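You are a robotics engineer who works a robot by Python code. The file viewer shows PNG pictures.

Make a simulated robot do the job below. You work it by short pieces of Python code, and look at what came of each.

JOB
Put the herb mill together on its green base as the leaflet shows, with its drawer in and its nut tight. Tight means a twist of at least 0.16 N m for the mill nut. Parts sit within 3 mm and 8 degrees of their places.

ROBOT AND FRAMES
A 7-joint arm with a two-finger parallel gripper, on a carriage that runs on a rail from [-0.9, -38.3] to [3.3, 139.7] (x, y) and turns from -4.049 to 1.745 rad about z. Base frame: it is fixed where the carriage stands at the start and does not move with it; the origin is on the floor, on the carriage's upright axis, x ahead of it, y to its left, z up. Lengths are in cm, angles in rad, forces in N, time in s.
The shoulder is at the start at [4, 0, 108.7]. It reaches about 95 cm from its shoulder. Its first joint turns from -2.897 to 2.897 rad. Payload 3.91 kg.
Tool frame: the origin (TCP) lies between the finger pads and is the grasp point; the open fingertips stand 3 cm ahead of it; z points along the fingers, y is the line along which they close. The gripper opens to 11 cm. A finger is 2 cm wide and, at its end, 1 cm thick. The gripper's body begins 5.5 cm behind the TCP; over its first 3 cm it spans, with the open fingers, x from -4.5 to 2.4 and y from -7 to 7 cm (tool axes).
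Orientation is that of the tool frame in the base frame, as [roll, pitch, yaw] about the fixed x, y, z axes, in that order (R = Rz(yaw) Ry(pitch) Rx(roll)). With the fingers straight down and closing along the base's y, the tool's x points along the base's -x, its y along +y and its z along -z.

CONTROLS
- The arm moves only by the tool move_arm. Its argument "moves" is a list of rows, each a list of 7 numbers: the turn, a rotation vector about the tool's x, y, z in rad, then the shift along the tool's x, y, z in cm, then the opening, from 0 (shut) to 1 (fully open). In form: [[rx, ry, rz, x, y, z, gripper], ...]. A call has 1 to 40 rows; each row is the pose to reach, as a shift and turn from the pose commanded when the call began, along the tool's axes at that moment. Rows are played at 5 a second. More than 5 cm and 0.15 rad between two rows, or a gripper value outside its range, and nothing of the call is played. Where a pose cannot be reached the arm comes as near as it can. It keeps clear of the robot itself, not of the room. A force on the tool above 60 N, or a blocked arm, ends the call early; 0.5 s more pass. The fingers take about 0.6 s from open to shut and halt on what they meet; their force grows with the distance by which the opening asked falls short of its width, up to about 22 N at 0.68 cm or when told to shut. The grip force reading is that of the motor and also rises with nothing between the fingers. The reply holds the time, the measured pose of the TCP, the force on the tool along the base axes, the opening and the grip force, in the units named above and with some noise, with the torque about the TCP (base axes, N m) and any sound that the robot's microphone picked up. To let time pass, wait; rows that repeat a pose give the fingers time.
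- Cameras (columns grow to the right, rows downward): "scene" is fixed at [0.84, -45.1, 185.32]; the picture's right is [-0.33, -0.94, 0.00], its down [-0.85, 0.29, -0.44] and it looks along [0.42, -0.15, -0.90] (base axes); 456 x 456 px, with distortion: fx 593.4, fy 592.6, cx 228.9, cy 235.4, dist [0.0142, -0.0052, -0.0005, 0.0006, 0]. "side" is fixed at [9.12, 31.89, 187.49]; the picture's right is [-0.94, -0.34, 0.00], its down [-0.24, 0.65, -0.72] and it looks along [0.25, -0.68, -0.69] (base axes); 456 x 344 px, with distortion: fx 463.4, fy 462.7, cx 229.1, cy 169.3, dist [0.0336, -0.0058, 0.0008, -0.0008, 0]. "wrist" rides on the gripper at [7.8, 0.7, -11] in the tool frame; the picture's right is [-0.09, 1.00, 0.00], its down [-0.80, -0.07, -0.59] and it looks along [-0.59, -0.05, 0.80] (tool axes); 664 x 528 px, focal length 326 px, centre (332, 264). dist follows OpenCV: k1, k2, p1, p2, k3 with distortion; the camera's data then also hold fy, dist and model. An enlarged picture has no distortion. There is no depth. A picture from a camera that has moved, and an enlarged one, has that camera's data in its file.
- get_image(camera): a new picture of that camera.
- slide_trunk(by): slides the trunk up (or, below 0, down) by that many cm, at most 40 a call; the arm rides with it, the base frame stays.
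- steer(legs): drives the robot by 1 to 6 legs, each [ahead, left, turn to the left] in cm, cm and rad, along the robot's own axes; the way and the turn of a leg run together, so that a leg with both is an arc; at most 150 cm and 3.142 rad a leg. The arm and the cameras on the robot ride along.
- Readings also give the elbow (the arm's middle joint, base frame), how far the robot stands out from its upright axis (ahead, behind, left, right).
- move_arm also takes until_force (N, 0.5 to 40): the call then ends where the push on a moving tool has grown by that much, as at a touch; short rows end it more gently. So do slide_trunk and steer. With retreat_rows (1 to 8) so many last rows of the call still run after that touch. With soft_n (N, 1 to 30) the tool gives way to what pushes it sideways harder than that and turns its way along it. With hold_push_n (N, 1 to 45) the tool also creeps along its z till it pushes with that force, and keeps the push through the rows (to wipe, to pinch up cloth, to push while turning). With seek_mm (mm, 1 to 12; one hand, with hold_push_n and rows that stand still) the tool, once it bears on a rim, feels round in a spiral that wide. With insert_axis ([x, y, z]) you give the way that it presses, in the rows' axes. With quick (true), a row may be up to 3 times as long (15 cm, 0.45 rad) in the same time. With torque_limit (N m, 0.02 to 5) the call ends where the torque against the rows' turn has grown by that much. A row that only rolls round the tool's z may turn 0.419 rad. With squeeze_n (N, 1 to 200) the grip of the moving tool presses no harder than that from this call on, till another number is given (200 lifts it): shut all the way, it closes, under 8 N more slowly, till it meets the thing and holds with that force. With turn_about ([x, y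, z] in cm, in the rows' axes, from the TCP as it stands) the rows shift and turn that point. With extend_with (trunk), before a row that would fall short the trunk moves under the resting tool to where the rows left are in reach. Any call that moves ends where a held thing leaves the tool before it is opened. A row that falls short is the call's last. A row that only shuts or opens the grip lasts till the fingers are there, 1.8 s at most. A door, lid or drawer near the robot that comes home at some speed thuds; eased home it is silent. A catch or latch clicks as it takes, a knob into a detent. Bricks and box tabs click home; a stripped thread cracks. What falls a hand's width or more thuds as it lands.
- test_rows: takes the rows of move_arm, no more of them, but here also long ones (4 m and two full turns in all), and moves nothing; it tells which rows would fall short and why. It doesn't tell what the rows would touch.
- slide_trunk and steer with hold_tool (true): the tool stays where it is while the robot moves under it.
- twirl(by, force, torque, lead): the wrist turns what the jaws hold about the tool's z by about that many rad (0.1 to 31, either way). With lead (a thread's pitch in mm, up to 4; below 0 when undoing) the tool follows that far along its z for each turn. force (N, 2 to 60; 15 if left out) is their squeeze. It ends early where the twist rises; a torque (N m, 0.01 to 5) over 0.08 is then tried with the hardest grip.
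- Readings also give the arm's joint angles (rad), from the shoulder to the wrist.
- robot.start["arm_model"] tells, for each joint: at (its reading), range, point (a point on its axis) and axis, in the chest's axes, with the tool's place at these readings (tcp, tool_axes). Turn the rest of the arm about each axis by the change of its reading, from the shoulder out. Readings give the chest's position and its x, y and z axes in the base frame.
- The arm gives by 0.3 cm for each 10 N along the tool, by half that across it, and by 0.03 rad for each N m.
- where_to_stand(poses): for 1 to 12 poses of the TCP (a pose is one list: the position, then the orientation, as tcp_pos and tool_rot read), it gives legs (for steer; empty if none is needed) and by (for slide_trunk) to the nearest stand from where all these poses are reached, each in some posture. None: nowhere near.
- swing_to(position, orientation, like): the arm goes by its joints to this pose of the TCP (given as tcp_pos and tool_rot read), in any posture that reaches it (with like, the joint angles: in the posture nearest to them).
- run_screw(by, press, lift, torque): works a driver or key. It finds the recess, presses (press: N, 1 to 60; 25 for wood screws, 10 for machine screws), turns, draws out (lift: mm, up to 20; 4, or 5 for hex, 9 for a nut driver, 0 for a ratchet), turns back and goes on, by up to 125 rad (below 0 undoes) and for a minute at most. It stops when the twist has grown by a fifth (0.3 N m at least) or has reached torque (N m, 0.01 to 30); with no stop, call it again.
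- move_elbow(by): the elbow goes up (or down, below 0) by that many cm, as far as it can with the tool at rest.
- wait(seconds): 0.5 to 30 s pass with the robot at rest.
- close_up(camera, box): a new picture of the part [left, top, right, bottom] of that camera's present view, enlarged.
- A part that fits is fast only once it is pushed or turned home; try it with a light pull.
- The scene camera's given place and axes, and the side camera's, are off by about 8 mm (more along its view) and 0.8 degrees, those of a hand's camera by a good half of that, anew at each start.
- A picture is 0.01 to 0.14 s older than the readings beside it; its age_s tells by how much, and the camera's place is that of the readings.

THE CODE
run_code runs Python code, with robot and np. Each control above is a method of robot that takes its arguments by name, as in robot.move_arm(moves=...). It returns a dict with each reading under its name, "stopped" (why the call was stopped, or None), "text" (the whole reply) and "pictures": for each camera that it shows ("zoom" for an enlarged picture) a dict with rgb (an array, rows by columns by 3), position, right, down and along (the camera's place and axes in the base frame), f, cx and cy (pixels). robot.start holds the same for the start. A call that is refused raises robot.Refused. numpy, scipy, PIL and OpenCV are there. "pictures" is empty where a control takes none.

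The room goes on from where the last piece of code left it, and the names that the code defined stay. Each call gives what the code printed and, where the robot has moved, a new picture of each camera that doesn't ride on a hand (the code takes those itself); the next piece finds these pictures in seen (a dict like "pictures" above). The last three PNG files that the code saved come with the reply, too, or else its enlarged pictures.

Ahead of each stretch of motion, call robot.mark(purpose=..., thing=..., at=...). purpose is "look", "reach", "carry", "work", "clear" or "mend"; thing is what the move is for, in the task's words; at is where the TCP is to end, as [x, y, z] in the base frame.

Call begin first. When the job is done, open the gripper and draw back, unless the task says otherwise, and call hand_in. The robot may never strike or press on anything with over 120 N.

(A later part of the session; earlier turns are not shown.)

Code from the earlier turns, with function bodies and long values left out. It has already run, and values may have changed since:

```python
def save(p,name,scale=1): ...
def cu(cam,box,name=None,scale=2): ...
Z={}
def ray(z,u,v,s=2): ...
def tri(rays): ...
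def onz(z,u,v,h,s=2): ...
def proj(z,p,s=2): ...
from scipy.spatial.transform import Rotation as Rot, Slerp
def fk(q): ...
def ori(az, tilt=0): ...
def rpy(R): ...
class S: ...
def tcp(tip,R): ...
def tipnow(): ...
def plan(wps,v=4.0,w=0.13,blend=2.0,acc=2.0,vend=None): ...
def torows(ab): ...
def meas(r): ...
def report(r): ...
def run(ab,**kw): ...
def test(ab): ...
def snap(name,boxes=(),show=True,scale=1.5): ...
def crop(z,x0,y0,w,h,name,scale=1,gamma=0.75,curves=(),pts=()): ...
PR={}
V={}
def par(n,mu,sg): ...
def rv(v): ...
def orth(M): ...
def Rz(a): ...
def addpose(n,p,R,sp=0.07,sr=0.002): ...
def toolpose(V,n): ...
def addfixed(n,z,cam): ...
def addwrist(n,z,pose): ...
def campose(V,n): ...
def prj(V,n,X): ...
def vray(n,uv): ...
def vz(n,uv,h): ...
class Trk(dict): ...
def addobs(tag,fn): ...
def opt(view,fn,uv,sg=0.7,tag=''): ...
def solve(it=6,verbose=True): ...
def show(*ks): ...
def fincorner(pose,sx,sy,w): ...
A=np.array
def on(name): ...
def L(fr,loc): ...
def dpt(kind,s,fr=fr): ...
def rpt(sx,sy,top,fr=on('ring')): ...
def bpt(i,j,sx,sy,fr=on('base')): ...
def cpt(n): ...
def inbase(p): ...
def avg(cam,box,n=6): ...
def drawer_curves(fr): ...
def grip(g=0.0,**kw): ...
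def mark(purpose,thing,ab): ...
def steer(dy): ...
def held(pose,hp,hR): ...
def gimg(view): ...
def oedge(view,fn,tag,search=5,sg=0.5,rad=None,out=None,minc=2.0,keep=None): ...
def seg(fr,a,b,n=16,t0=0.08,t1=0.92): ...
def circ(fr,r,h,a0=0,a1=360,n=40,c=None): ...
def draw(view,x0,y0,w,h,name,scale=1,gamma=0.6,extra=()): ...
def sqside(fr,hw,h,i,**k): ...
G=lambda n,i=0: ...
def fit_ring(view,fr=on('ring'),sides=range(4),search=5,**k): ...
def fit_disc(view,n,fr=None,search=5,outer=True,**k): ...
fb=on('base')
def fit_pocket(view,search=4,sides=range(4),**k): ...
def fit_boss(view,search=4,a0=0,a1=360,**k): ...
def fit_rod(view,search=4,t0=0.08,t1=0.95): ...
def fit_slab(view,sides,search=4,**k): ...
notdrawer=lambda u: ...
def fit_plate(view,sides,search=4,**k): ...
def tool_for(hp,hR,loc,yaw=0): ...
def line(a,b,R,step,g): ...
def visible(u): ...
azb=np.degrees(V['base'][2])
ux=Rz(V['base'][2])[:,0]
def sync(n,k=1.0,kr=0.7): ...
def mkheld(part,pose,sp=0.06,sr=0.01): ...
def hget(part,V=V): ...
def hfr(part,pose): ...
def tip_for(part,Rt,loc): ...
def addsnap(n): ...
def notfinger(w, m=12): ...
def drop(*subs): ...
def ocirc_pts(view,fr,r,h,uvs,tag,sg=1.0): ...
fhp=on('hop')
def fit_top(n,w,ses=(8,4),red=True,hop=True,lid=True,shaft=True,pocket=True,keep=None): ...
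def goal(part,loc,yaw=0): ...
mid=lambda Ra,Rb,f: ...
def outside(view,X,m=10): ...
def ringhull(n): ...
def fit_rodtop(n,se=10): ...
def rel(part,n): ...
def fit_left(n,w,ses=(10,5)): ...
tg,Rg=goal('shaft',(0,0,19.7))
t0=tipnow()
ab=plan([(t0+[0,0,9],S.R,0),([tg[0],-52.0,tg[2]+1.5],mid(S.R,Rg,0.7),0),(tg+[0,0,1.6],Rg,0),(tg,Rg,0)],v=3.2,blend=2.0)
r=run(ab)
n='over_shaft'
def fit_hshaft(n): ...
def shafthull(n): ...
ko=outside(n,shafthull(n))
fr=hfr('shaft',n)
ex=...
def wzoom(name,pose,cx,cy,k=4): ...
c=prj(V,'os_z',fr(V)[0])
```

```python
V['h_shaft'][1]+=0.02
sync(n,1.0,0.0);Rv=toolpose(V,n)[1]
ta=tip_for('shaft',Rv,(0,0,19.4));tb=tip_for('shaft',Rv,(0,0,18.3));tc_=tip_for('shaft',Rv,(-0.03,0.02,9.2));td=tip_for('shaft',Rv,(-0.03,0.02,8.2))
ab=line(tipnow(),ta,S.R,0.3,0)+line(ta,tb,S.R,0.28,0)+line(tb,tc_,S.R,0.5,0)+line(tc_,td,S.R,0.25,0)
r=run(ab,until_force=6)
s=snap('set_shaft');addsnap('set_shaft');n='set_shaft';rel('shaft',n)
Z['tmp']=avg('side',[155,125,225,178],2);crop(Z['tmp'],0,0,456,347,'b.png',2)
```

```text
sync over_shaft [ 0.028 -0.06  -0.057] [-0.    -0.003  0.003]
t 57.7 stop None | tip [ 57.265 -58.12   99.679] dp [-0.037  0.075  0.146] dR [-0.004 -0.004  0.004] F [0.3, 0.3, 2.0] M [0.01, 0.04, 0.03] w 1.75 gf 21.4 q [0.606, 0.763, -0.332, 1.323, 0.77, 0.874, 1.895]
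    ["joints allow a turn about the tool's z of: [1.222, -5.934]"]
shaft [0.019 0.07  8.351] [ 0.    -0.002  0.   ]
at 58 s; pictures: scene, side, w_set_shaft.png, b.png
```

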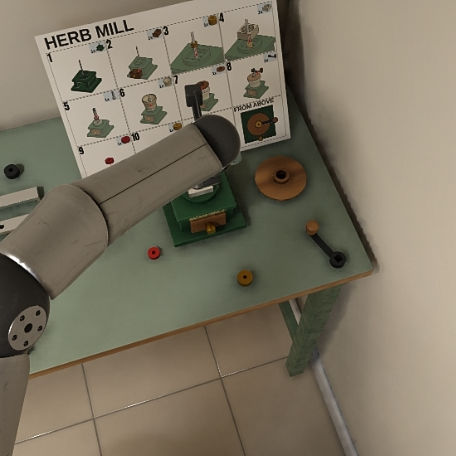

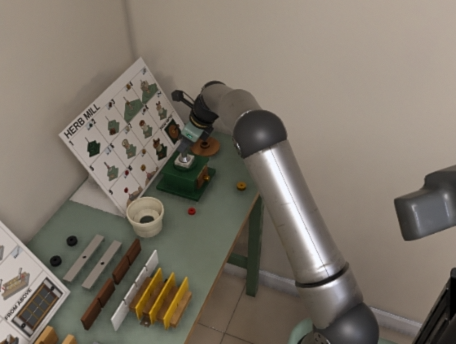

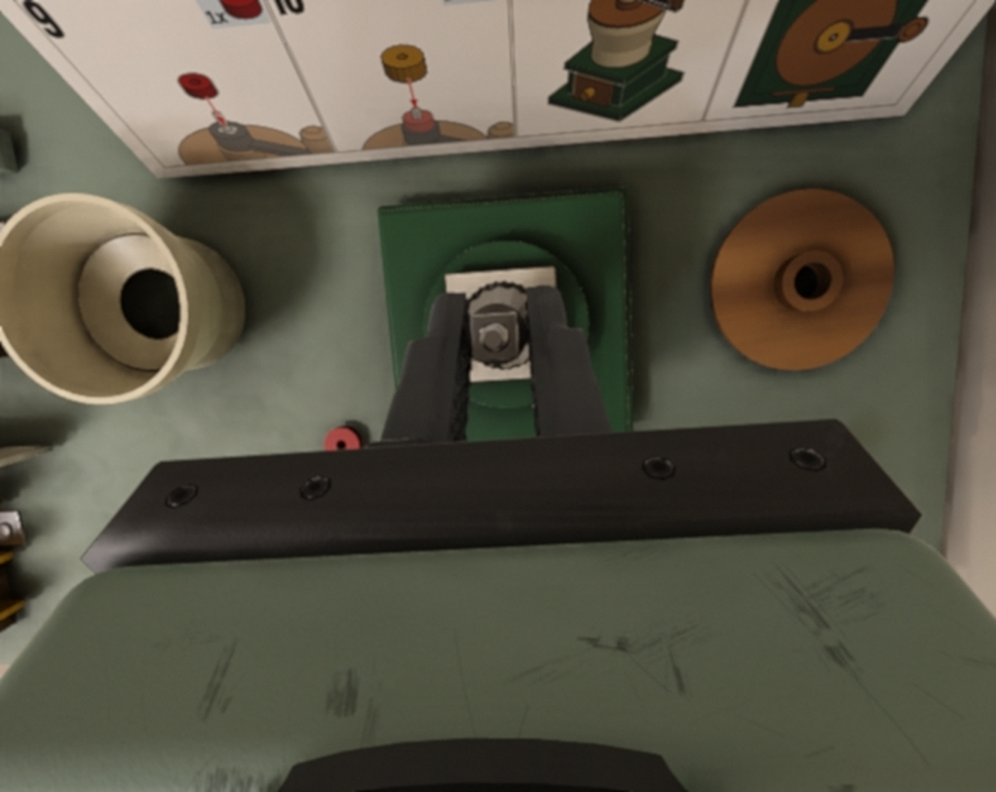

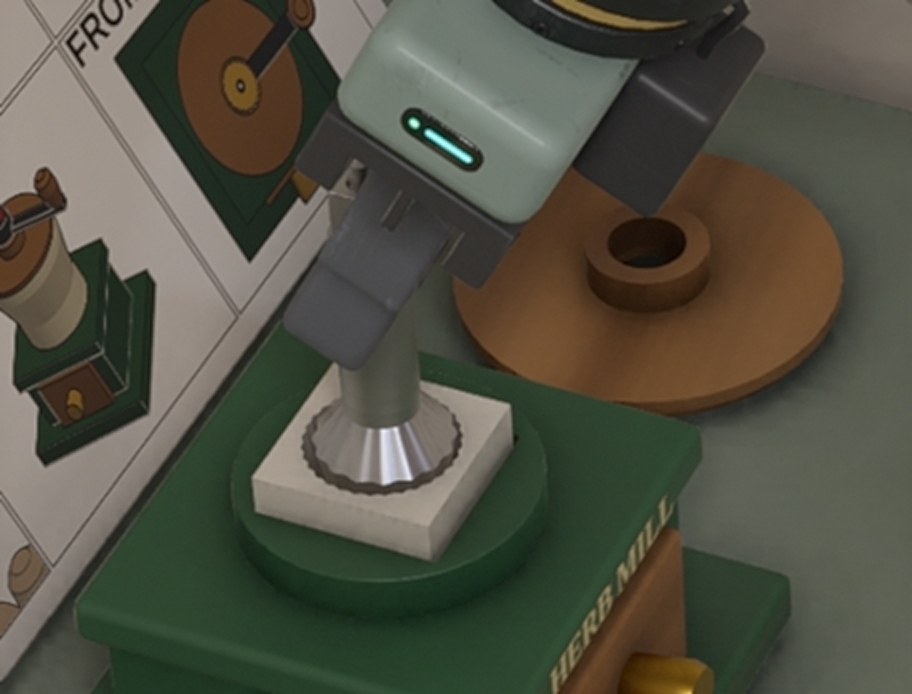

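```python
print('plank end',tri([vray('s_all',(49,233)),vray('d_hop',(144,312)),vray('over_bush',A((2,342))/1.5*4)][:2]), 'beam',tri([vray('s_all',(42,211)),vray('d_hop',(39,321))]))
Rh=ori(azb,25)
gh=fhp(V)[0]+ux*0.25+[0,0,5.65]
t0=tipnow()
mark('clear','cone shaft',tcp(t0-ux*3.5,S.R))
r=run([(S.p+[0,0,0.05],S.R,2.9/11),(S.p+[0,0,0.15],S.R,2.9/11)])
ab=plan([(t0-ux*3.8+[0,0,0.2],S.R,3.2/11),([53.6,-52.5,99.3],Rh,5/11),(gh+[-0.5,-1,4.2],Rh,1),(gh+[0,0,2.2],Rh,1)],v=2.8,blend=1.5)
print(np.array([list(p+3*R[:,2])+[g*11] for p,R,g in ab]))
mark('reach','hopper',tcp(gh,Rh));r=run(ab)
s=snap('pre_hop');addsnap('pre_hop');n='pre_hop'
par('hopF',[2.0,2.4],0.5)
def fit_hop(n,fr,w,se):
    kf=notfinger(w,8)
    oedge(n,circ(fr,G('hopR'),G('hopH'),-140,140,n=60),'hoprim',se,keep=kf)
for se in(12,5):
    fit_hop(n,fhp,11,se);fit_slab(n,[3],se);fit_plate(n,[(3,1),(0,0)],se,keep=notfinger(11));solve(4)
show('pose_'+n,'hop','hopR','hopH')
draw(n,600,300,1500,900,'a.png',0.66)
```

```text
plank end (array([ 58.29 , -30.307,  90.145]), [0.04, 0.04]) beam (array([ 65.289, -29.497,  87.05 ]), [0.057, 0.057])
t 58.6 stop None | tip [ 57.245 -58.113  99.659] dp [-0.057  0.075 -0.024] dR [-0.002 -0.004  0.005] F [0.1, 0.5, -0.3] M [-0.01, 0.01, 0.0] w 2.95 gf 0.1 q [0.606, 0.763, -0.332, 1.323, 0.771, 0.874, 1.894]
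    ["joints allow a turn about the tool's z of: [1.222, -5.934]"]
[[ 56.52  -58.17   99.688   2.961]
 [ 54.444 -57.893  99.699   3.198]
 [ 53.536 -56.243  99.586   3.795]
 [ 53.619 -53.645  99.369   4.644]
 [ 54.181 -51.23   98.945   5.572]
 [ 55.168 -48.936  98.333   6.586]
 [ 56.197 -46.598  97.699   7.627]
 [ 57.204 -44.31   97.078   8.645]
 [ 58.233 -41.972  96.444   9.686]
 [ 59.203 -39.782  95.686  10.618]
 [ 59.868 -38.348  94.293  10.998]
 [ 60.032 -38.019  93.643  11.   ]]
t 61.4 stop None | tip [ 60.133 -38.088  93.748] dp [ 0.085 -0.073  0.098] dR [ 0.    -0.006  0.003] F [-0.2, 0.5, -0.2] M [-0.01, 0.04, -0.01] w 10.95 gf 0.0 q [0.267, 0.616, -0.291, 1.766, 0.803, 0.501, 2.028]
    ["joints allow a turn about the tool's z of: [1.222, -6.283]"]
big: [('over_bush:redi', 0.85)]
big: [('over_bush:redi', 0.85)]
pose_pre_hop [-0.069 -0.013  0.014  0.001  0.    -0.   ] +- [0.03  0.031 0.025 0.001 0.002 0.001]
hop [ 59.793 -38.008  -0.024] +- [0.034 0.03  0.039]
hopR [5.003 4.696 4.019] +- [0.009 0.008 0.018]
hopH [6.795] +- [0.026]
at 61 s; pictures: scene, side, w_pre_hop.png, a.png
```

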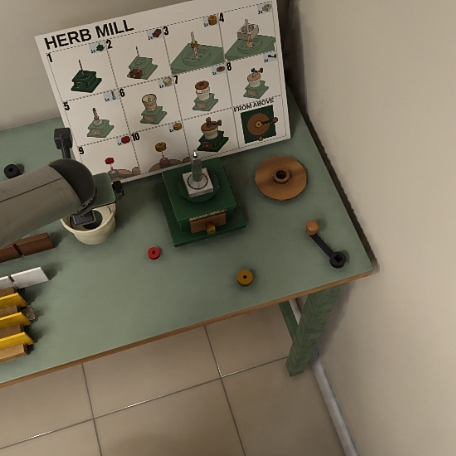

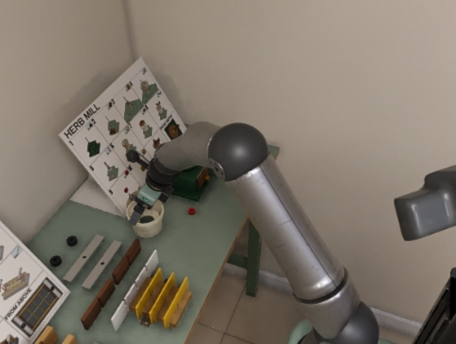

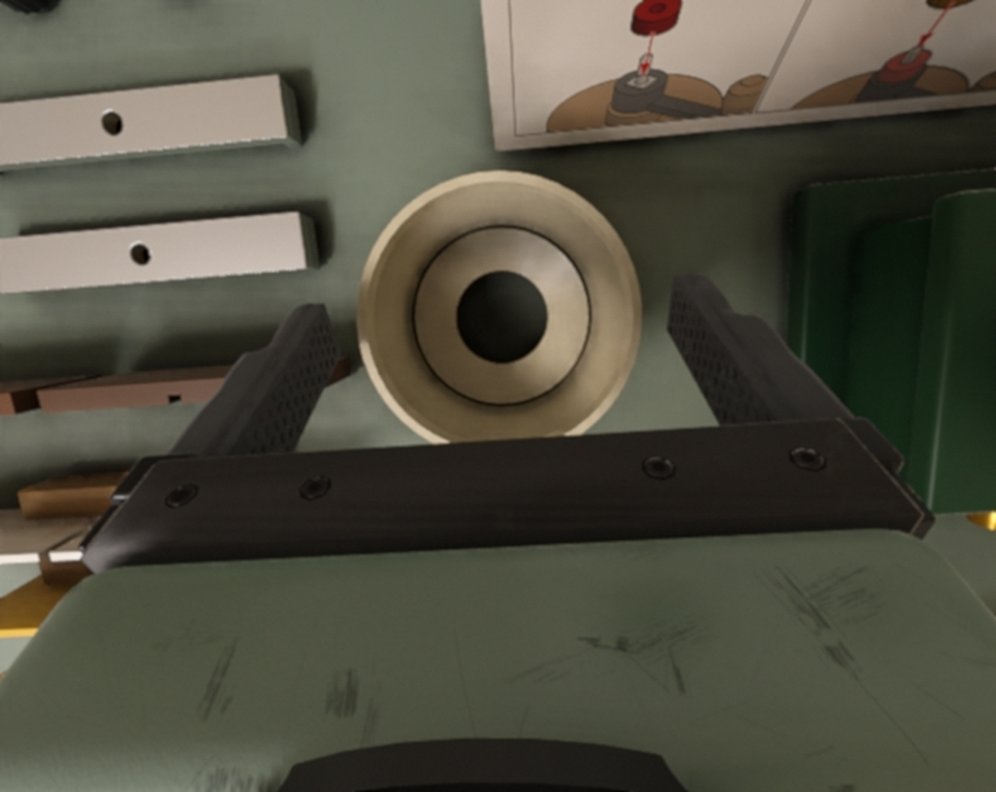

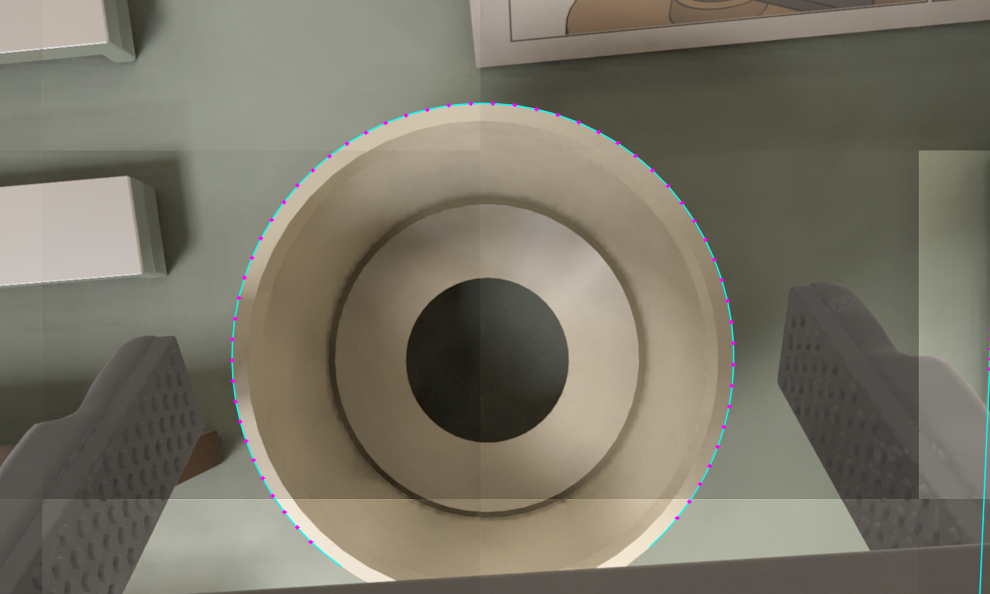

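```python
ocirc_pts(n,fhp,G('hopF'),G('hopF',1),A([(406,360),(569,360),(488,277),(488,443)])/.66+(600,300),'hfini')
ocirc_pts('over_bush',fhp,G('hopF'),G('hopF',1),A([(322,320),(395,243),(418,415)])/1.1+(220,480),'hfini')
ocirc_pts('pre_shaft',fhp,G('hopF'),G('hopF',1),A([(234,233),(329,238),(279,186),(285,285)])/1.5*4,'hfini',2)
solve(8,False);drop('hfini')
for vw in(n,'pre_shaft','over_bush','s_hop'): oedge(vw,circ(fhp,G('hopF'),G('hopF',1),*((0,360) if vw in(n,'pre_shaft') else (-40,140))),'hopf',4)
solve(3);show('hopF')
sync(n,1.0,0.5)
gh=fhp(V)[0]+ux*0.25+[0,0,5.6]
ab=plan([(gh,Rh,1)],v=0.8,blend=1.5);r=run(ab,until_force=5)
assert not r['stopped']
s=snap('at_hop',show=False);addsnap('at_hop');n='at_hop'
for se in(14,5):
    fit_hop(n,fhp,11,se);oedge(n,circ(fhp,G('hopF'),G('hopF',1)),'hopf',se);fit_plate(n,[(3,1),(0,0)],se,keep=notfinger(11));solve(4)
p,R=toolpose(V,n);o,Ro=fhp(V);e=Ro.T@(p+3*R[:,2]-o);print('tip in hopper frame',e,Rot.from_matrix(R@Rh.T).as_rotvec())
if abs(e[1])<0.25:
    r=grip();mkheld('hop','at_hop')
    s=snap('hold_hop',show=False);addsnap('hold_hop');n='hold_hop'
    for se in(14,4):
        fit_hop(n,hfr('hop',n),10,se);oedge(n,circ(hfr('hop',n),G('hopF'),G('hopF',1)),'hopf',se);solve(3)
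    show('h_hop')
draw(n,600,300,1500,900,'a.png',0.66)
```

```text
big: [('over_bush:redi', 0.82)]
hopF [2.034 2.32 ] +- [0.004 0.027]
sync pre_hop [ 0.034 -0.084  0.143] [ 0.    -0.005  0.003]
t 63.0 stop None | tip [ 60.033 -37.879  91.334] dp [ 0.005  0.123 -0.05 ] dR [0.003 0.005 0.003] F [-0.5, 0.5, -0.5] M [-0.02, 0.0, -0.02] w 10.95 gf 0.0 q [0.286, 0.656, -0.258, 1.772, 0.838, 0.464, 1.991]
    ["joints allow a turn about the tool's z of: [1.222, -6.283]"]
big: [('over_bush:redi', 0.81)]
big: [('over_bush:redi', 0.81)]
tip in hopper frame [0.274 0.113 5.506] [0.003 0.003 0.002]
t 64.0 stop None | tip [ 60.033 -37.916  91.344] dp [ 0.005  0.083 -0.04 ] dR [0.005 0.005 0.002] F [0.7, -0.5, -0.1] M [0.04, 0.03, 0.03] w 9.81 gf 21.9 q [0.288, 0.656, -0.258, 1.77, 0.838, 0.466, 1.991]
    ['mean force: [0.15, -0.27, 0.11]', "joints allow a turn about the tool's z of: [1.222, -6.283]"]
big: [('over_bush:redi', 0.81)]
big: [('over_bush:redi', 0.81)]
h_hop [ 0.022  0.099  0.004 -0.003 -0.     0.   ] +- [0.02  0.012 0.022 0.002 0.002 0.03 ]
at 64 s; pictures: scene, side, a.png
```

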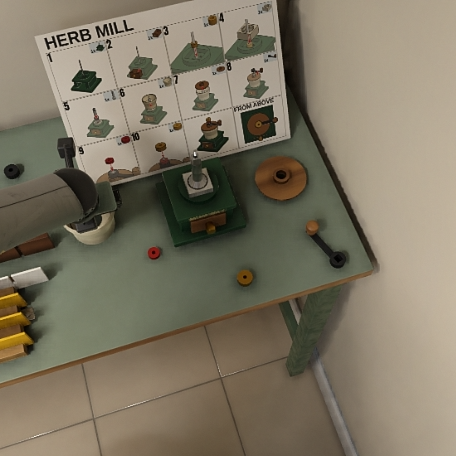

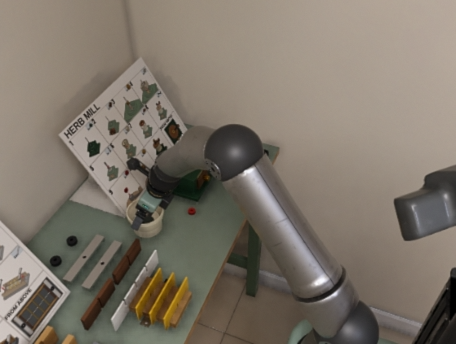

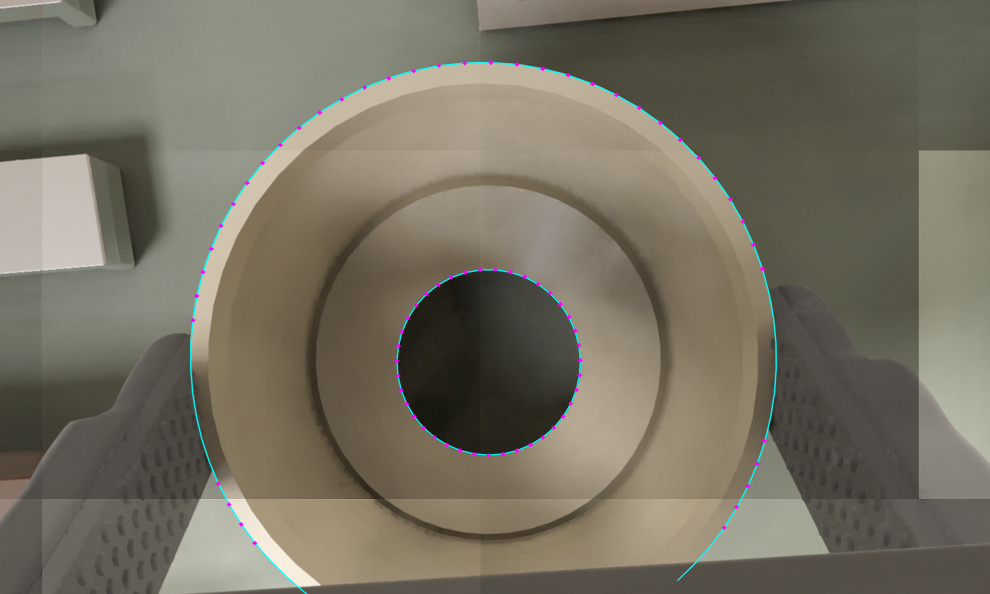

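```python
sync('at_hop',0.5,0.5)
def goal_az(part,loc,az):
    # upright part, with the tool's x at azimuth az
    hp,hR=hget(part);x=hR.T[:,0];yaw=np.radians(az)-np.arctan2(x[1],x[0])-V['base'][2];return goal(part,loc,yaw)
tg,Rg=goal_az('hop',(0,0,10.1),azb);t0=tipnow();top=tg[2]+11.3
ab=plan([(t0+[-0.3,0,8],S.R,0),([58.3,-48.5,top],Rg,0),([tg[0],tg[1],top+0.3],Rg,0),(tg,Rg,0)],v=2.9,blend=1.8)
test(ab);print(np.array([inbase(p+R@hget('hop')[0]) for p,R,g in ab]))
ok=all((q[2]>19.8) or np.hypot(*q[:2])>6.5 or np.hypot(*q[:2])<0.4 for q in [inbase(p+R@hget('hop')[0]) for p,R,g in ab]);assert ok
mark('carry','hopper',tcp(tg-[0,0,2.8],Rg));r=run(ab)
s=snap('low_hop');addsnap('low_hop');n='low_hop'
def hophull(n): return circ(hfr('hop',n),G('hopR'),G('hopH'))(V)
def fit_lowhop(n):
    for se in(14,8,4):
        fit_hop(n,hfr('hop',n),10,se);oedge(n,circ(hfr('hop',n),G('hopF'),G('hopF',1)),'hopf',4)
        fit_top(n,10,ses=(se,),red=False,hop=False,shaft=False,pocket=False,keep=outside(n,hophull(n)))
fit_lowhop(n);show('pose_'+n,'h_hop');rel('hop',n)
draw(n,1100,660,460,400,'a.png',2,extra=[circ(fb,G('rodF'),G('baseD',7))(V)])
Z['d_lh']=avg('side',[150,128,220,181],3);addfixed('d_lh',Z['d_lh'],'side');draw('d_lh',0,0,456,347,'b.png',2,extra=[circ(hfr('hop',n),G('hopR',2),lambda V:0,20,210)(V)])
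```

```text
sync at_hop [ 0.022  0.111 -0.091] [0.003 0.003 0.002]
18 every row is in reach
[[ 2.423 20.268  0.843]
 [ 2.337 20.266  3.155]
 [ 2.227 20.242  6.045]
 [ 2.084 19.558  8.645]
 [ 1.889 17.951 10.976]
 [ 1.689 16.195 13.197]
 [ 1.484 14.404 15.464]
 [ 1.283 12.648 17.685]
 [ 1.077 10.835 19.91 ]
 [ 0.84   8.582 21.256]
 [ 0.57   5.843 21.519]
 [ 0.289  2.958 21.609]
 [ 0.07   0.716 21.089]
 [ 0.     0.    18.931]
 [ 0.     0.    16.089]
 [ 0.     0.    13.189]
 [ 0.     0.    10.882]
 [ 0.     0.    10.1  ]]
t 68.0 stop None | tip [ 56.996 -58.029 101.396] dp [-0.116  0.161  0.007] dR [-0.002  0.002  0.   ] F [0.4, 0.0, -0.6] M [0.01, 0.05, 0.02] w 9.81 gf 21.2 q [0.569, 0.759, -0.387, 1.283, 0.728, 0.942, 1.965]
    ["joints allow a turn about the tool's z of: [1.222, -5.934]"]
big: [('d_g1:fin', [-0.6, -2.5]), ('over_bush:redi', 0.8)]
big: [('d_g1:fin', [-0.6, -2.5]), ('over_bush:redi', 0.8)]
big: [('d_g1:fin', [-0.6, -2.5]), ('over_bush:redi', 0.8)]
pose_low_hop [-0.037 -0.051 -0.008  0.    -0.    -0.   ] +- [0.044 0.036 0.052 0.002 0.002 0.002]
h_hop [ 0.024  0.101  0.005 -0.002 -0.    -0.   ] +- [0.019 0.01  0.022 0.002 0.002 0.03 ]
hop [-0.137  0.108 10.042] [-0.001  0.001  0.011]
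at 68 s; pictures: scene, side, w_low_hop.png, a.png, b.png
```

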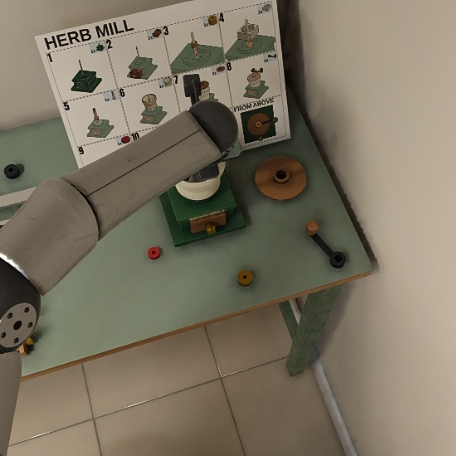

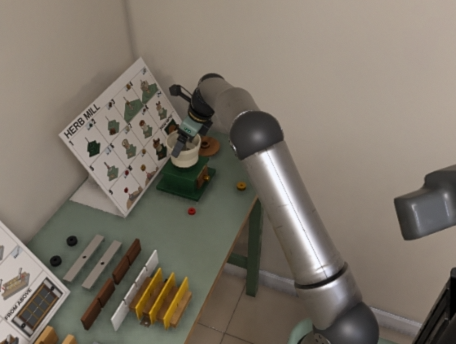

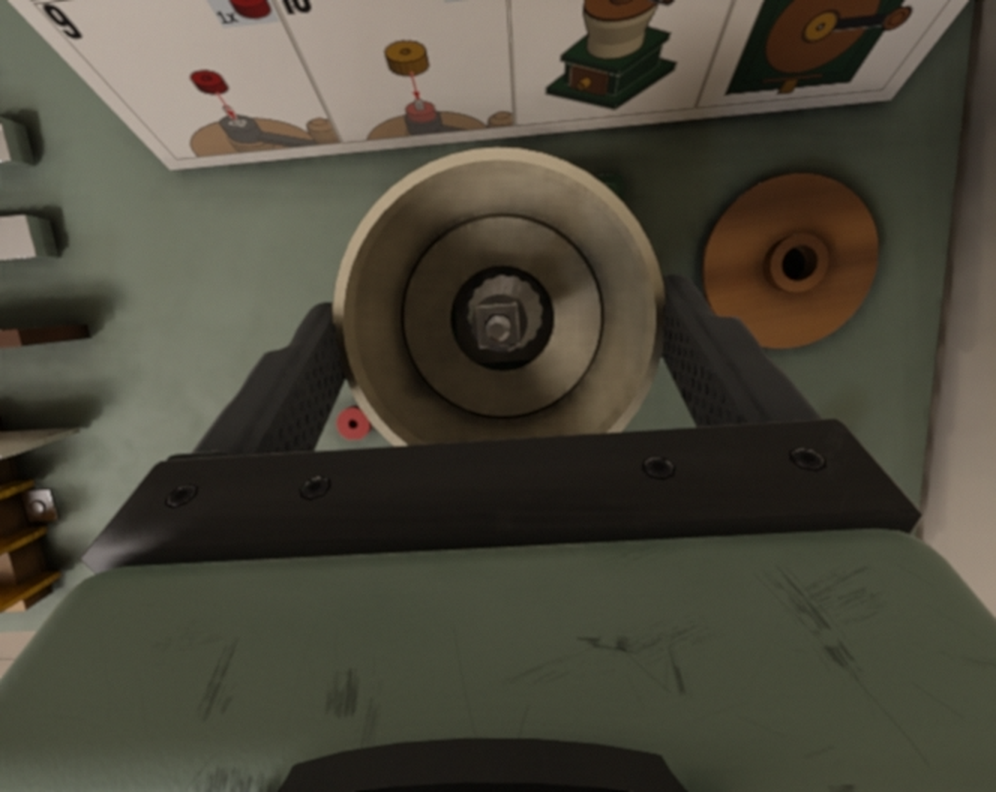

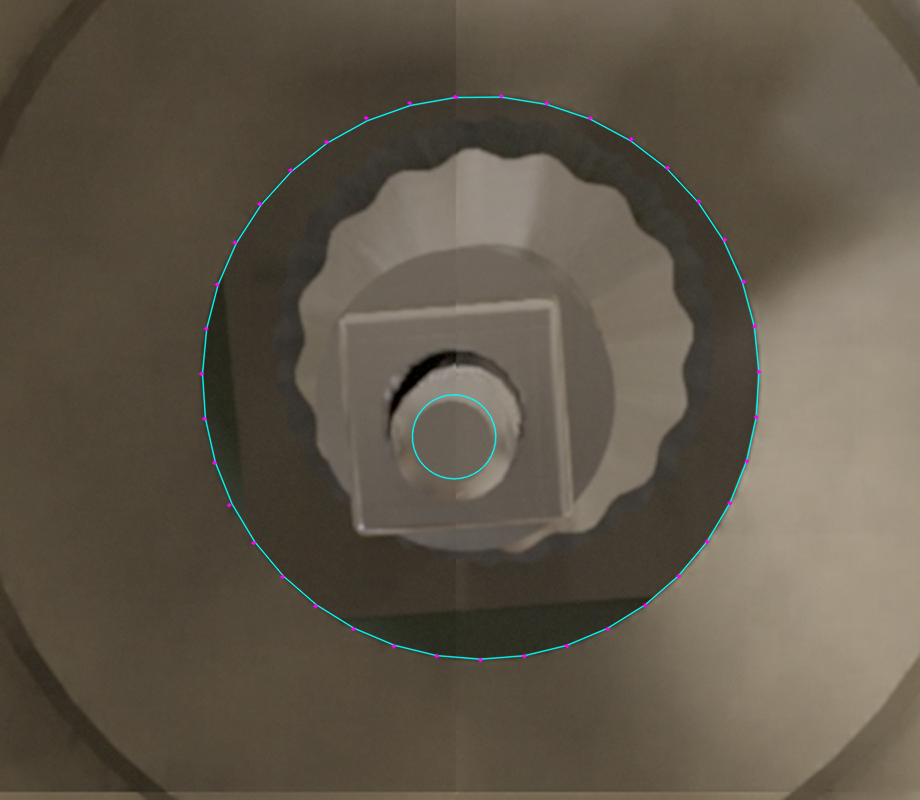

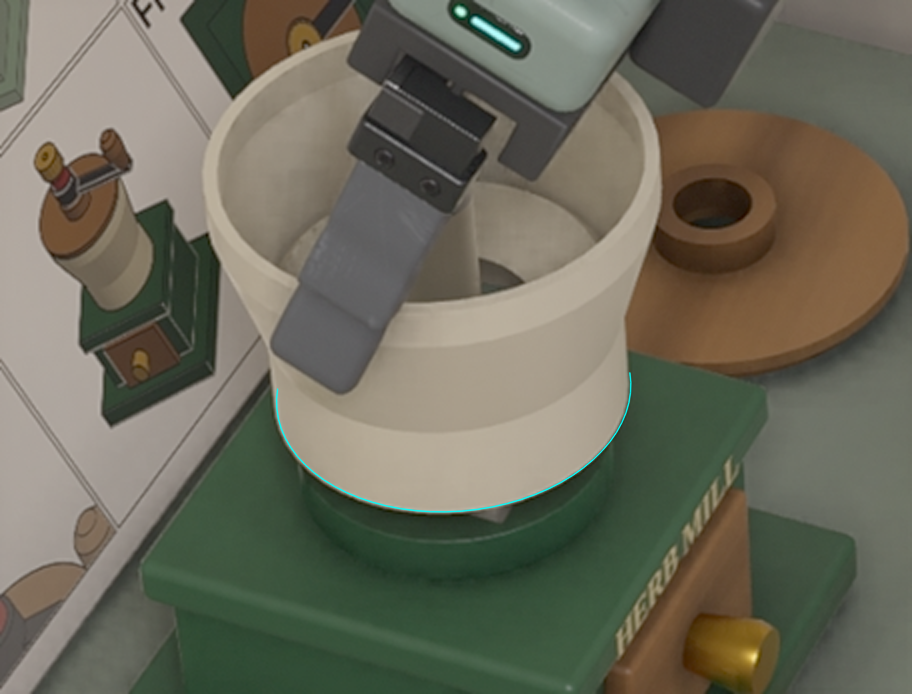

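```python
opt(n,L(fb,lambda V:(0,0,V['baseD'][7])),A((452,442))/2+(1100,660),1,'rodtop');solve(3);rel('hop',n)
sync(n,1.0,0.0);Rv=toolpose(V,n)[1]
ta=tip_for('hop',Rv,(0,0,9.2));tb=tip_for('hop',Rv,(0,0,7.1))
ab=line(tipnow(),ta,S.R,0.35,0)+line(ta,tb,S.R,0.24,0)
r=run(ab,until_force=6)
s=snap('set_hop',show=False);addsnap('set_hop');n='set_hop'
fit_lowhop(n);rel('hop',n)
draw(n,1100,660,460,400,'a.png',2,extra=[circ(fb,G('rodF'),G('baseD',7))(V)])
Z['d_sh']=avg('side',[150,128,220,181],3);addfixed('d_sh',Z['d_sh'],'side');draw('d_sh',0,0,456,347,'b.png',2,extra=[circ(fb,G('hopR',2),G('baseE',3),20,210)(V)])
```

```text
big: [('over_bush:redi', 0.8)]
hop [-0.121  0.1   10.038] [-0.001  0.002  0.01 ]
sync low_hop [-0.11   0.112 -0.064] [-0.001  0.001 -0.001]
t 70.6 stop None | tip [ 57.246 -58.176  98.806] dp [0.126 0.002 0.418] dR [-0.     0.001 -0.001] F [1.6, -0.9, 2.3] M [0.09, 0.02, 0.0] w 9.81 gf 22.0 q [0.579, 0.792, -0.37, 1.297, 0.75, 0.901, 1.936]
    ["joints allow a turn about the tool's z of: [1.222, -5.934]"]
big: [('over_bush:redi', 0.8), ('set_hop:hopf', 0.9)]
big: [('over_bush:redi', 0.8)]
big: [('over_bush:redi', 0.8)]
hop [ 0.056 -0.036  7.455] [0.    0.001 0.01 ]
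at 71 s; pictures: scene, side, a.png, b.png
```

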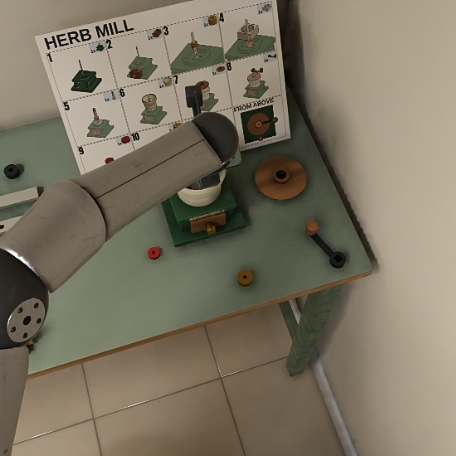

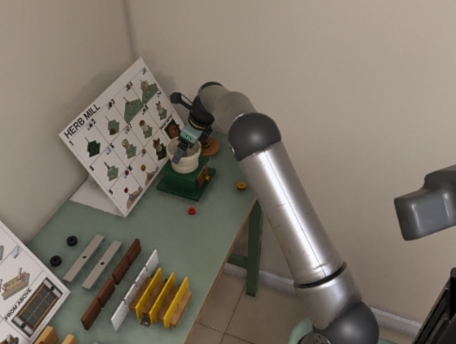

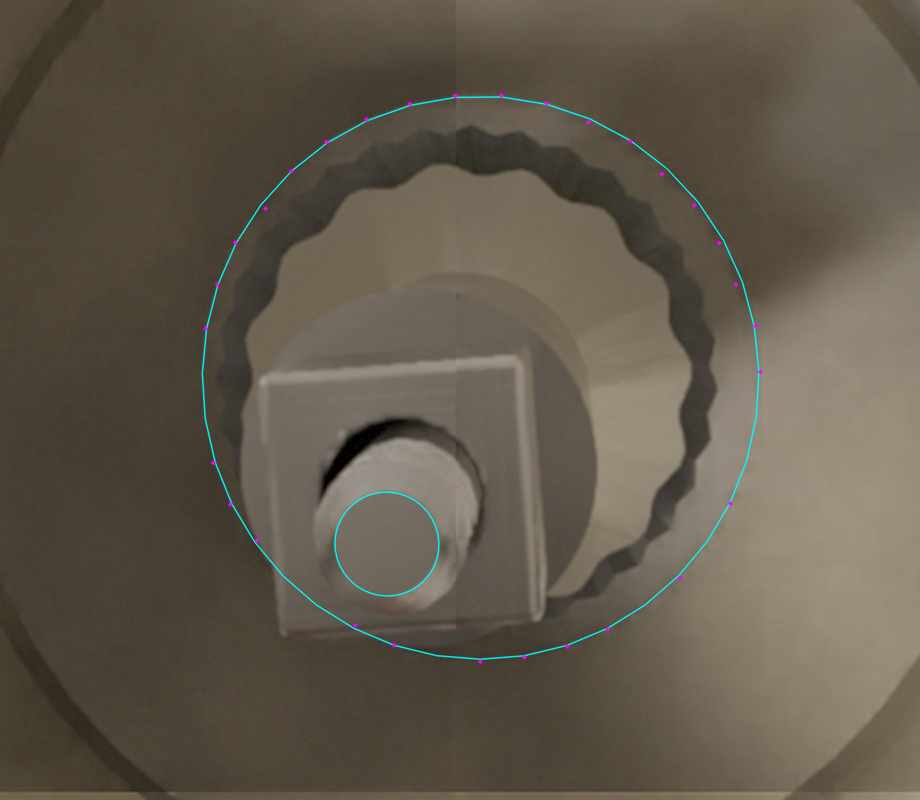

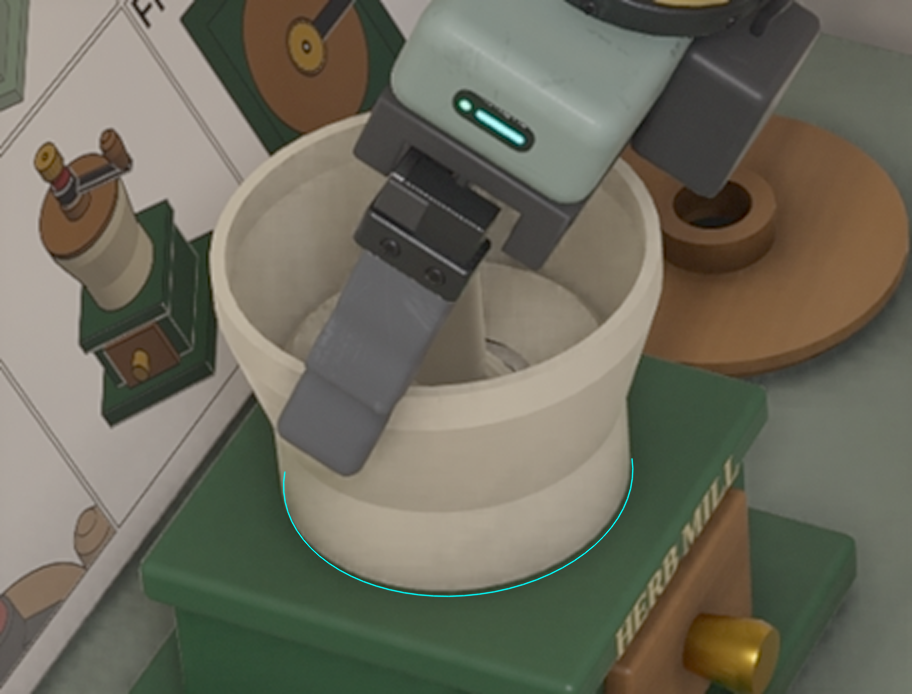

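```python
Z['s_wall']=avg('scene',[270,300,400,456],2);addfixed('s_wall',Z['s_wall'],'scene');crop(Z['s_wall'],0,0,456,456,'a.png',2)
crop(Z['s_all'],250,0,206,300,'b.png',3)
crop(Z['d_all'],100,0,240,330,'c.png',3)
```

```text
at 71 s; pictures: a.png, b.png, c.png
```

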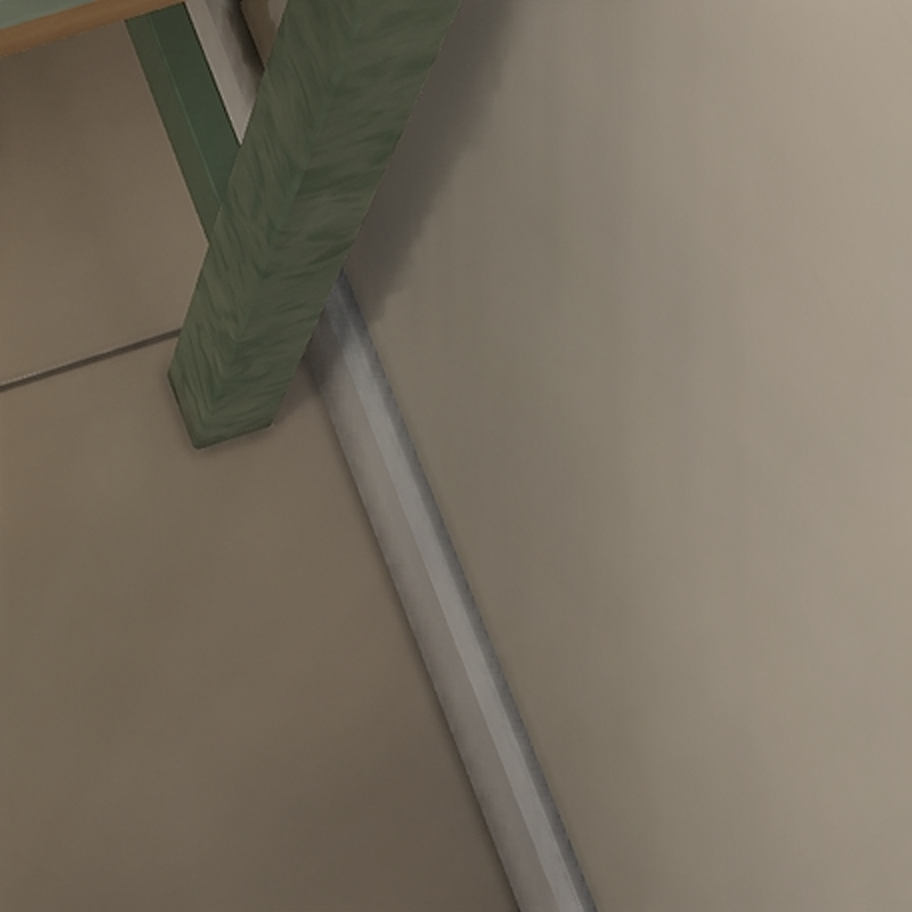

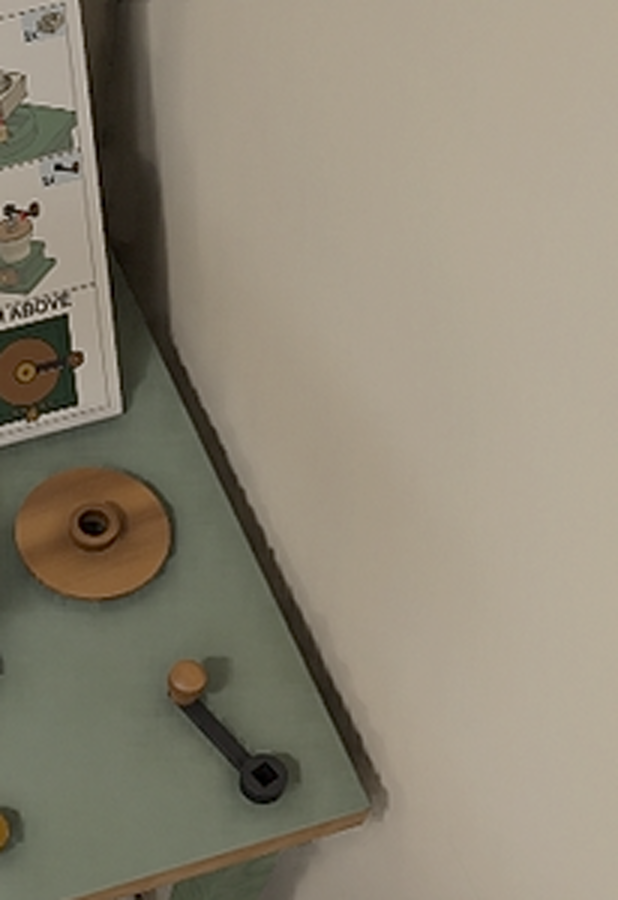

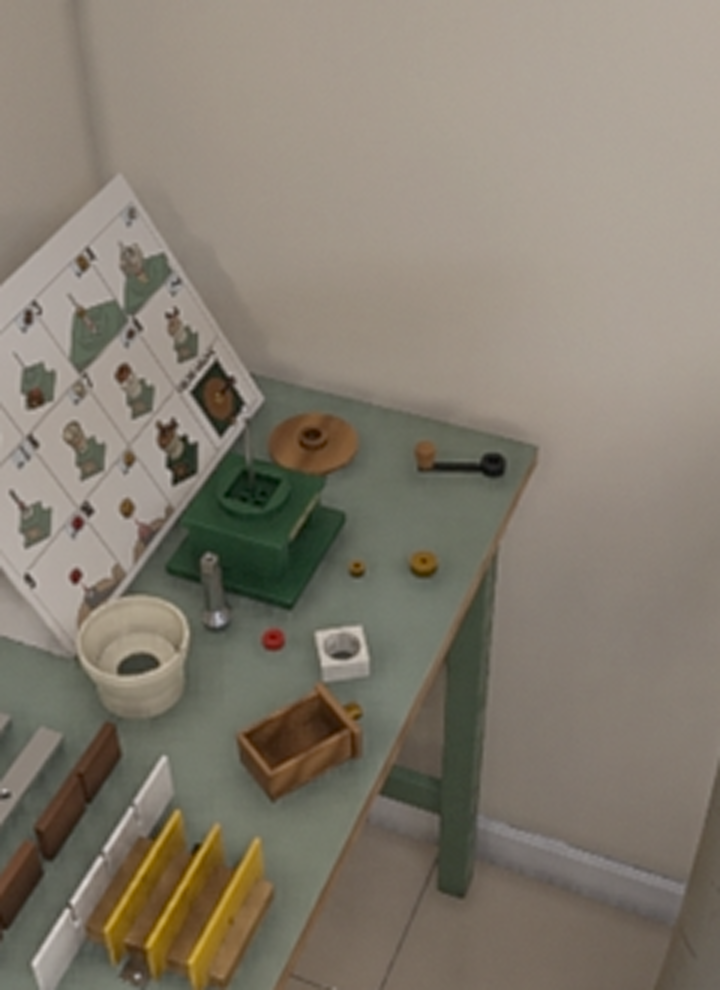

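```python
print('skirt foot',vz('s_wall',A((318,390))/2,0),vz('s_wall',A((520,910))/2,0),vz('d_all',A((490,860))/3+(100,0),0),vz('d_all',A((670,925))/3+(100,0),0))
for h in(6,7,8,9): print(h,vz('s_wall',A((343,272))/2,h),vz('s_wall',A((597,910))/2,h),vz('d_all',A((490,818))/3+(100,0),h),vz('d_all',A((680,881))/3+(100,0),h))
print('table corner',vz('s_all',A((371,806))/3+(250,0),85.8))
par('crankR',[1.6,0.65,7.4,0.6,0.4],0.2)
fc=on('crank')
for uv,a in [((607,583),(1,-1)),((667,644),(-1,-1)),((602,691),(-1,1)),((542,629),(1,1))]: opt('s_crank',L(fc,lambda V,a=a:(a[0]*V['crankR'][1],a[1]*V['crankR'][1],V['crankH'][0])),A(uv)/2,0.6,'csq')
solve(4,False)
for vw in('s_crank','d_crank'): oedge(vw,circ(fc,G('crankR'),G('crankH'),*{'s_crank':(-140,-30),'d_crank':(-170,-30)}[vw]),'chub',4)
oedge('s_crank',circ(fc,G('crankR'),lambda V:0,50,200),'chubb',4);oedge('d_crank',circ(fc,G('crankR'),lambda V:0,30,160),'chubb',4)
solve(4);show('crank','crankR','crankH','lid','lidH','lidH2','lidR')
kn=tri([vray('s_crank',A((294,243))/2),vray('d_crank',A((528,222))/2)]);print(kn,np.arctan2(*(kn[0]-fc(V)[0])[1::-1]))
draw('s_crank',0,0,456,456,'a.png',2,0.45);draw('d_crank',228,70,180,120,'b.png',5,0.45)
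```

```text
skirt foot [ 38.222 -84.732   0.   ] [ 10.52  -84.159   0.   ] [ 35.695 -85.184   0.   ] [  7.286 -83.845  -0.   ]
6 [ 42.422 -87.121   6.   ] [  9.018 -86.438   6.   ] [ 37.048 -88.506   6.   ] [  7.467 -87.751   6.   ]
7 [ 42.196 -86.887   7.   ] [  8.979 -86.207   7.   ] [ 36.894 -87.837   7.   ] [  7.475 -87.086   7.   ]
8 [ 41.971 -86.653   8.   ] [  8.939 -85.977   8.   ] [ 36.74  -87.169   8.   ] [  7.483 -86.422   8.   ]
9 [ 41.745 -86.418   9.   ] [  8.9   -85.747   9.   ] [ 36.585 -86.5     9.   ] [  7.492 -85.758   9.   ]
table corner [ 34.321 -84.059  85.8  ]
big: [('d_g1:fin', [-0.7, -2.5]), ('over_bush:redi', 0.81)]
crank [ 38.005 -78.487   0.323] +- [0.043 0.045 0.01 ]
crankR [1.529 0.657 7.4   0.6   0.4  ] +- [0.01  0.007 0.2   0.2   0.2  ]
crankH [1.14] +- [0.047]
lid [ 57.695 -74.976   0.004] +- [0.035 0.037 0.046]
lidH [1.893] +- [0.03]
lidH2 [0.88] +- [0.031]
lidR [1.605 1.015 5.009] +- [0.006 0.002 0.008]
(array([ 44.928, -76.027,  88.886]), [0.024, 0.024]) 0.34145458683655
at 71 s; pictures: a.png, b.png
```

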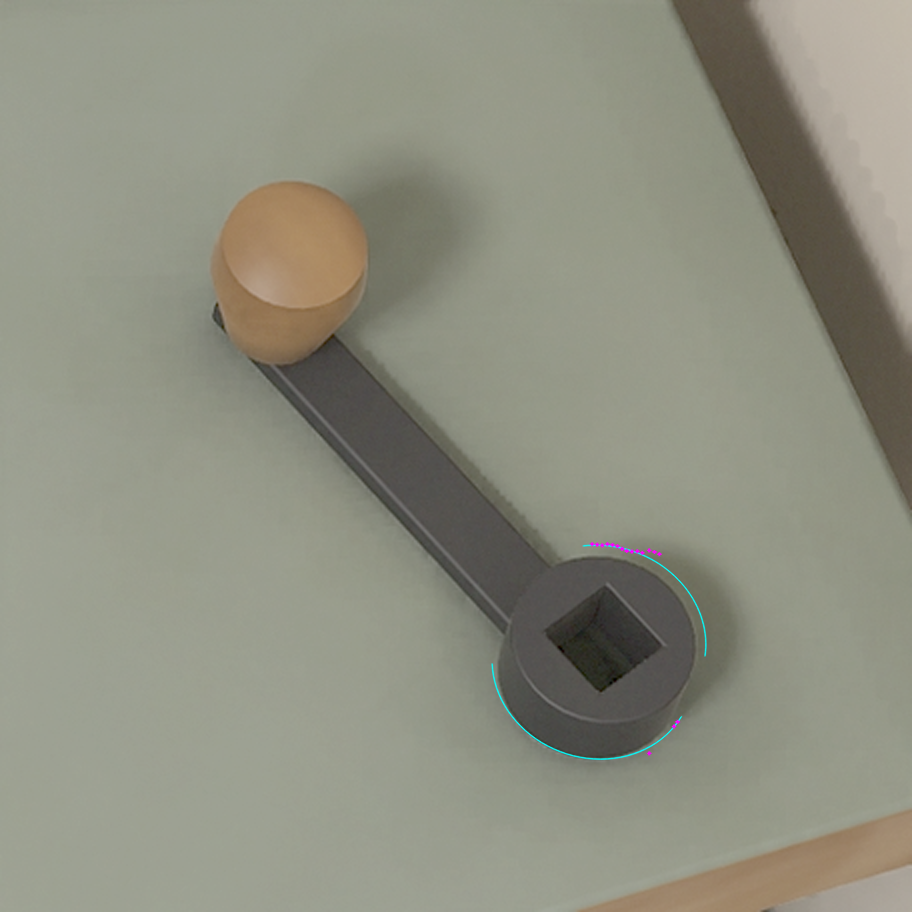

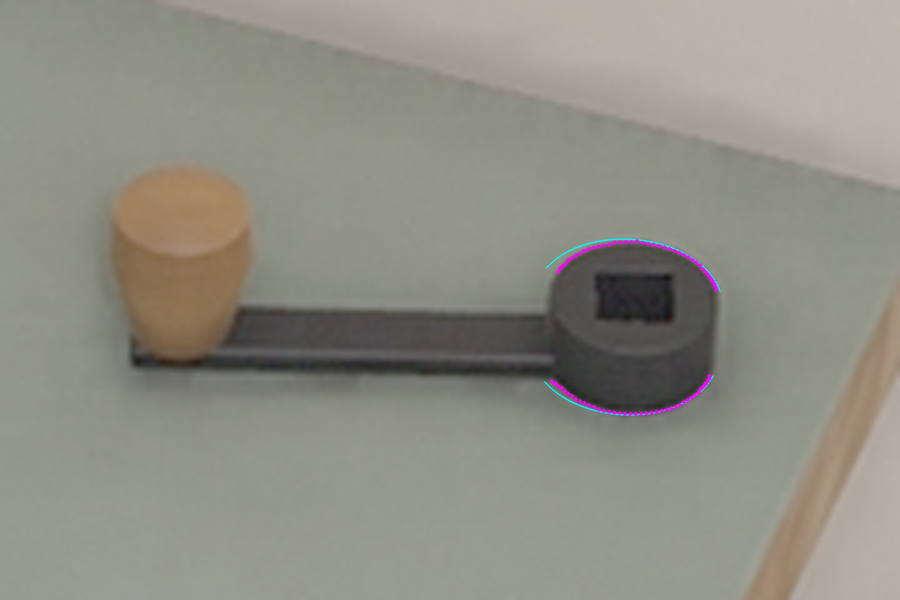

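```python
drop('chub');V['crankR'][0]=1.42;PR['crankR'][0][0]=1.42;solve(3,False)
for se in(3,2):
    for vw in('s_crank','d_crank'): oedge(vw,circ(fc,G('crankR'),G('crankH'),*{'s_crank':(-140,-30),'d_crank':(-170,-30)}[vw]),'chub',se,sg=0.8)
    oedge('s_crank',circ(fc,G('crankR'),lambda V:0,50,180),'chubb',se,sg=0.8);oedge('d_crank',circ(fc,G('crankR'),lambda V:0,30,160),'chubb',se,sg=0.8);solve(3,False)
show('crank','crankR','crankH')
t0=tipnow()
mark('clear','hopper',tcp(t0-ux*3.8+[0,0,3.6],S.R))
r=run([(S.p+[0,0,0.1],S.R,1),(S.p+[0,0,0.3],S.R,1)])
ab=plan([(t0-ux*1.3+[0,0,3.0],S.R,1),(t0-ux*4.0+[0,0,3.8],S.R,8/11)],v=2.0,blend=1.5);r=run(ab)
Rl=ori(-10,20);ul=Rz(np.radians(-10))[:,0]
gl=on('lid')(V)[0]+ul*0.3+[0,0,0.88+0.5]
mark('reach','lid',tcp(gl,Rl))
r=steer(-12.0)
```

```text
crank [ 37.89  -78.375   0.323] +- [0.043 0.044 0.011]
crankR [1.366 0.655 7.4   0.6   0.4  ] +- [0.014 0.007 0.2   0.2   0.2  ]
crankH [1.434] +- [0.045]
t 72.0 stop None | tip [ 57.236 -58.166  98.836] dp [0.116 0.012 0.148] dR [-0.     0.001 -0.001] F [0.0, 0.0, 0.7] M [-0.05, 0.01, -0.01] w 11.0 gf 0.2 q [0.579, 0.791, -0.37, 1.299, 0.75, 0.901, 1.936]
    ["joints allow a turn about the tool's z of: [1.222, -5.934]"]
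t 73.3 stop None | tip [ 53.155 -58.046 102.415] dp [0.014 0.031 0.218] dR [ 0.    -0.006 -0.003] F [0.5, -0.9, 0.4] M [0.01, 0.0, 0.01] w 8.01 gf 0.0 q [0.597, 0.677, -0.387, 1.403, 0.733, 0.925, 1.892]
    ["joints allow a turn about the tool's z of: [1.222, -5.934]"]
t 74.7 stop None | tip [ 53.074 -69.776 102.269] dp [0.014 0.031 0.218] dR [-0.001 -0.002 -0.001] F [1.0, -0.2, -0.1] M [-0.01, 0.03, 0.01] w 8.01 gf 0.1 q [0.595, 0.679, -0.387, 1.4, 0.733, 0.927, 1.894]
[ -0.07 -11.73  -0.14] [-0.57, -25.28, 0.0] [-0.48, -25.0, 108.75]
at 75 s; pictures: scene, side
```

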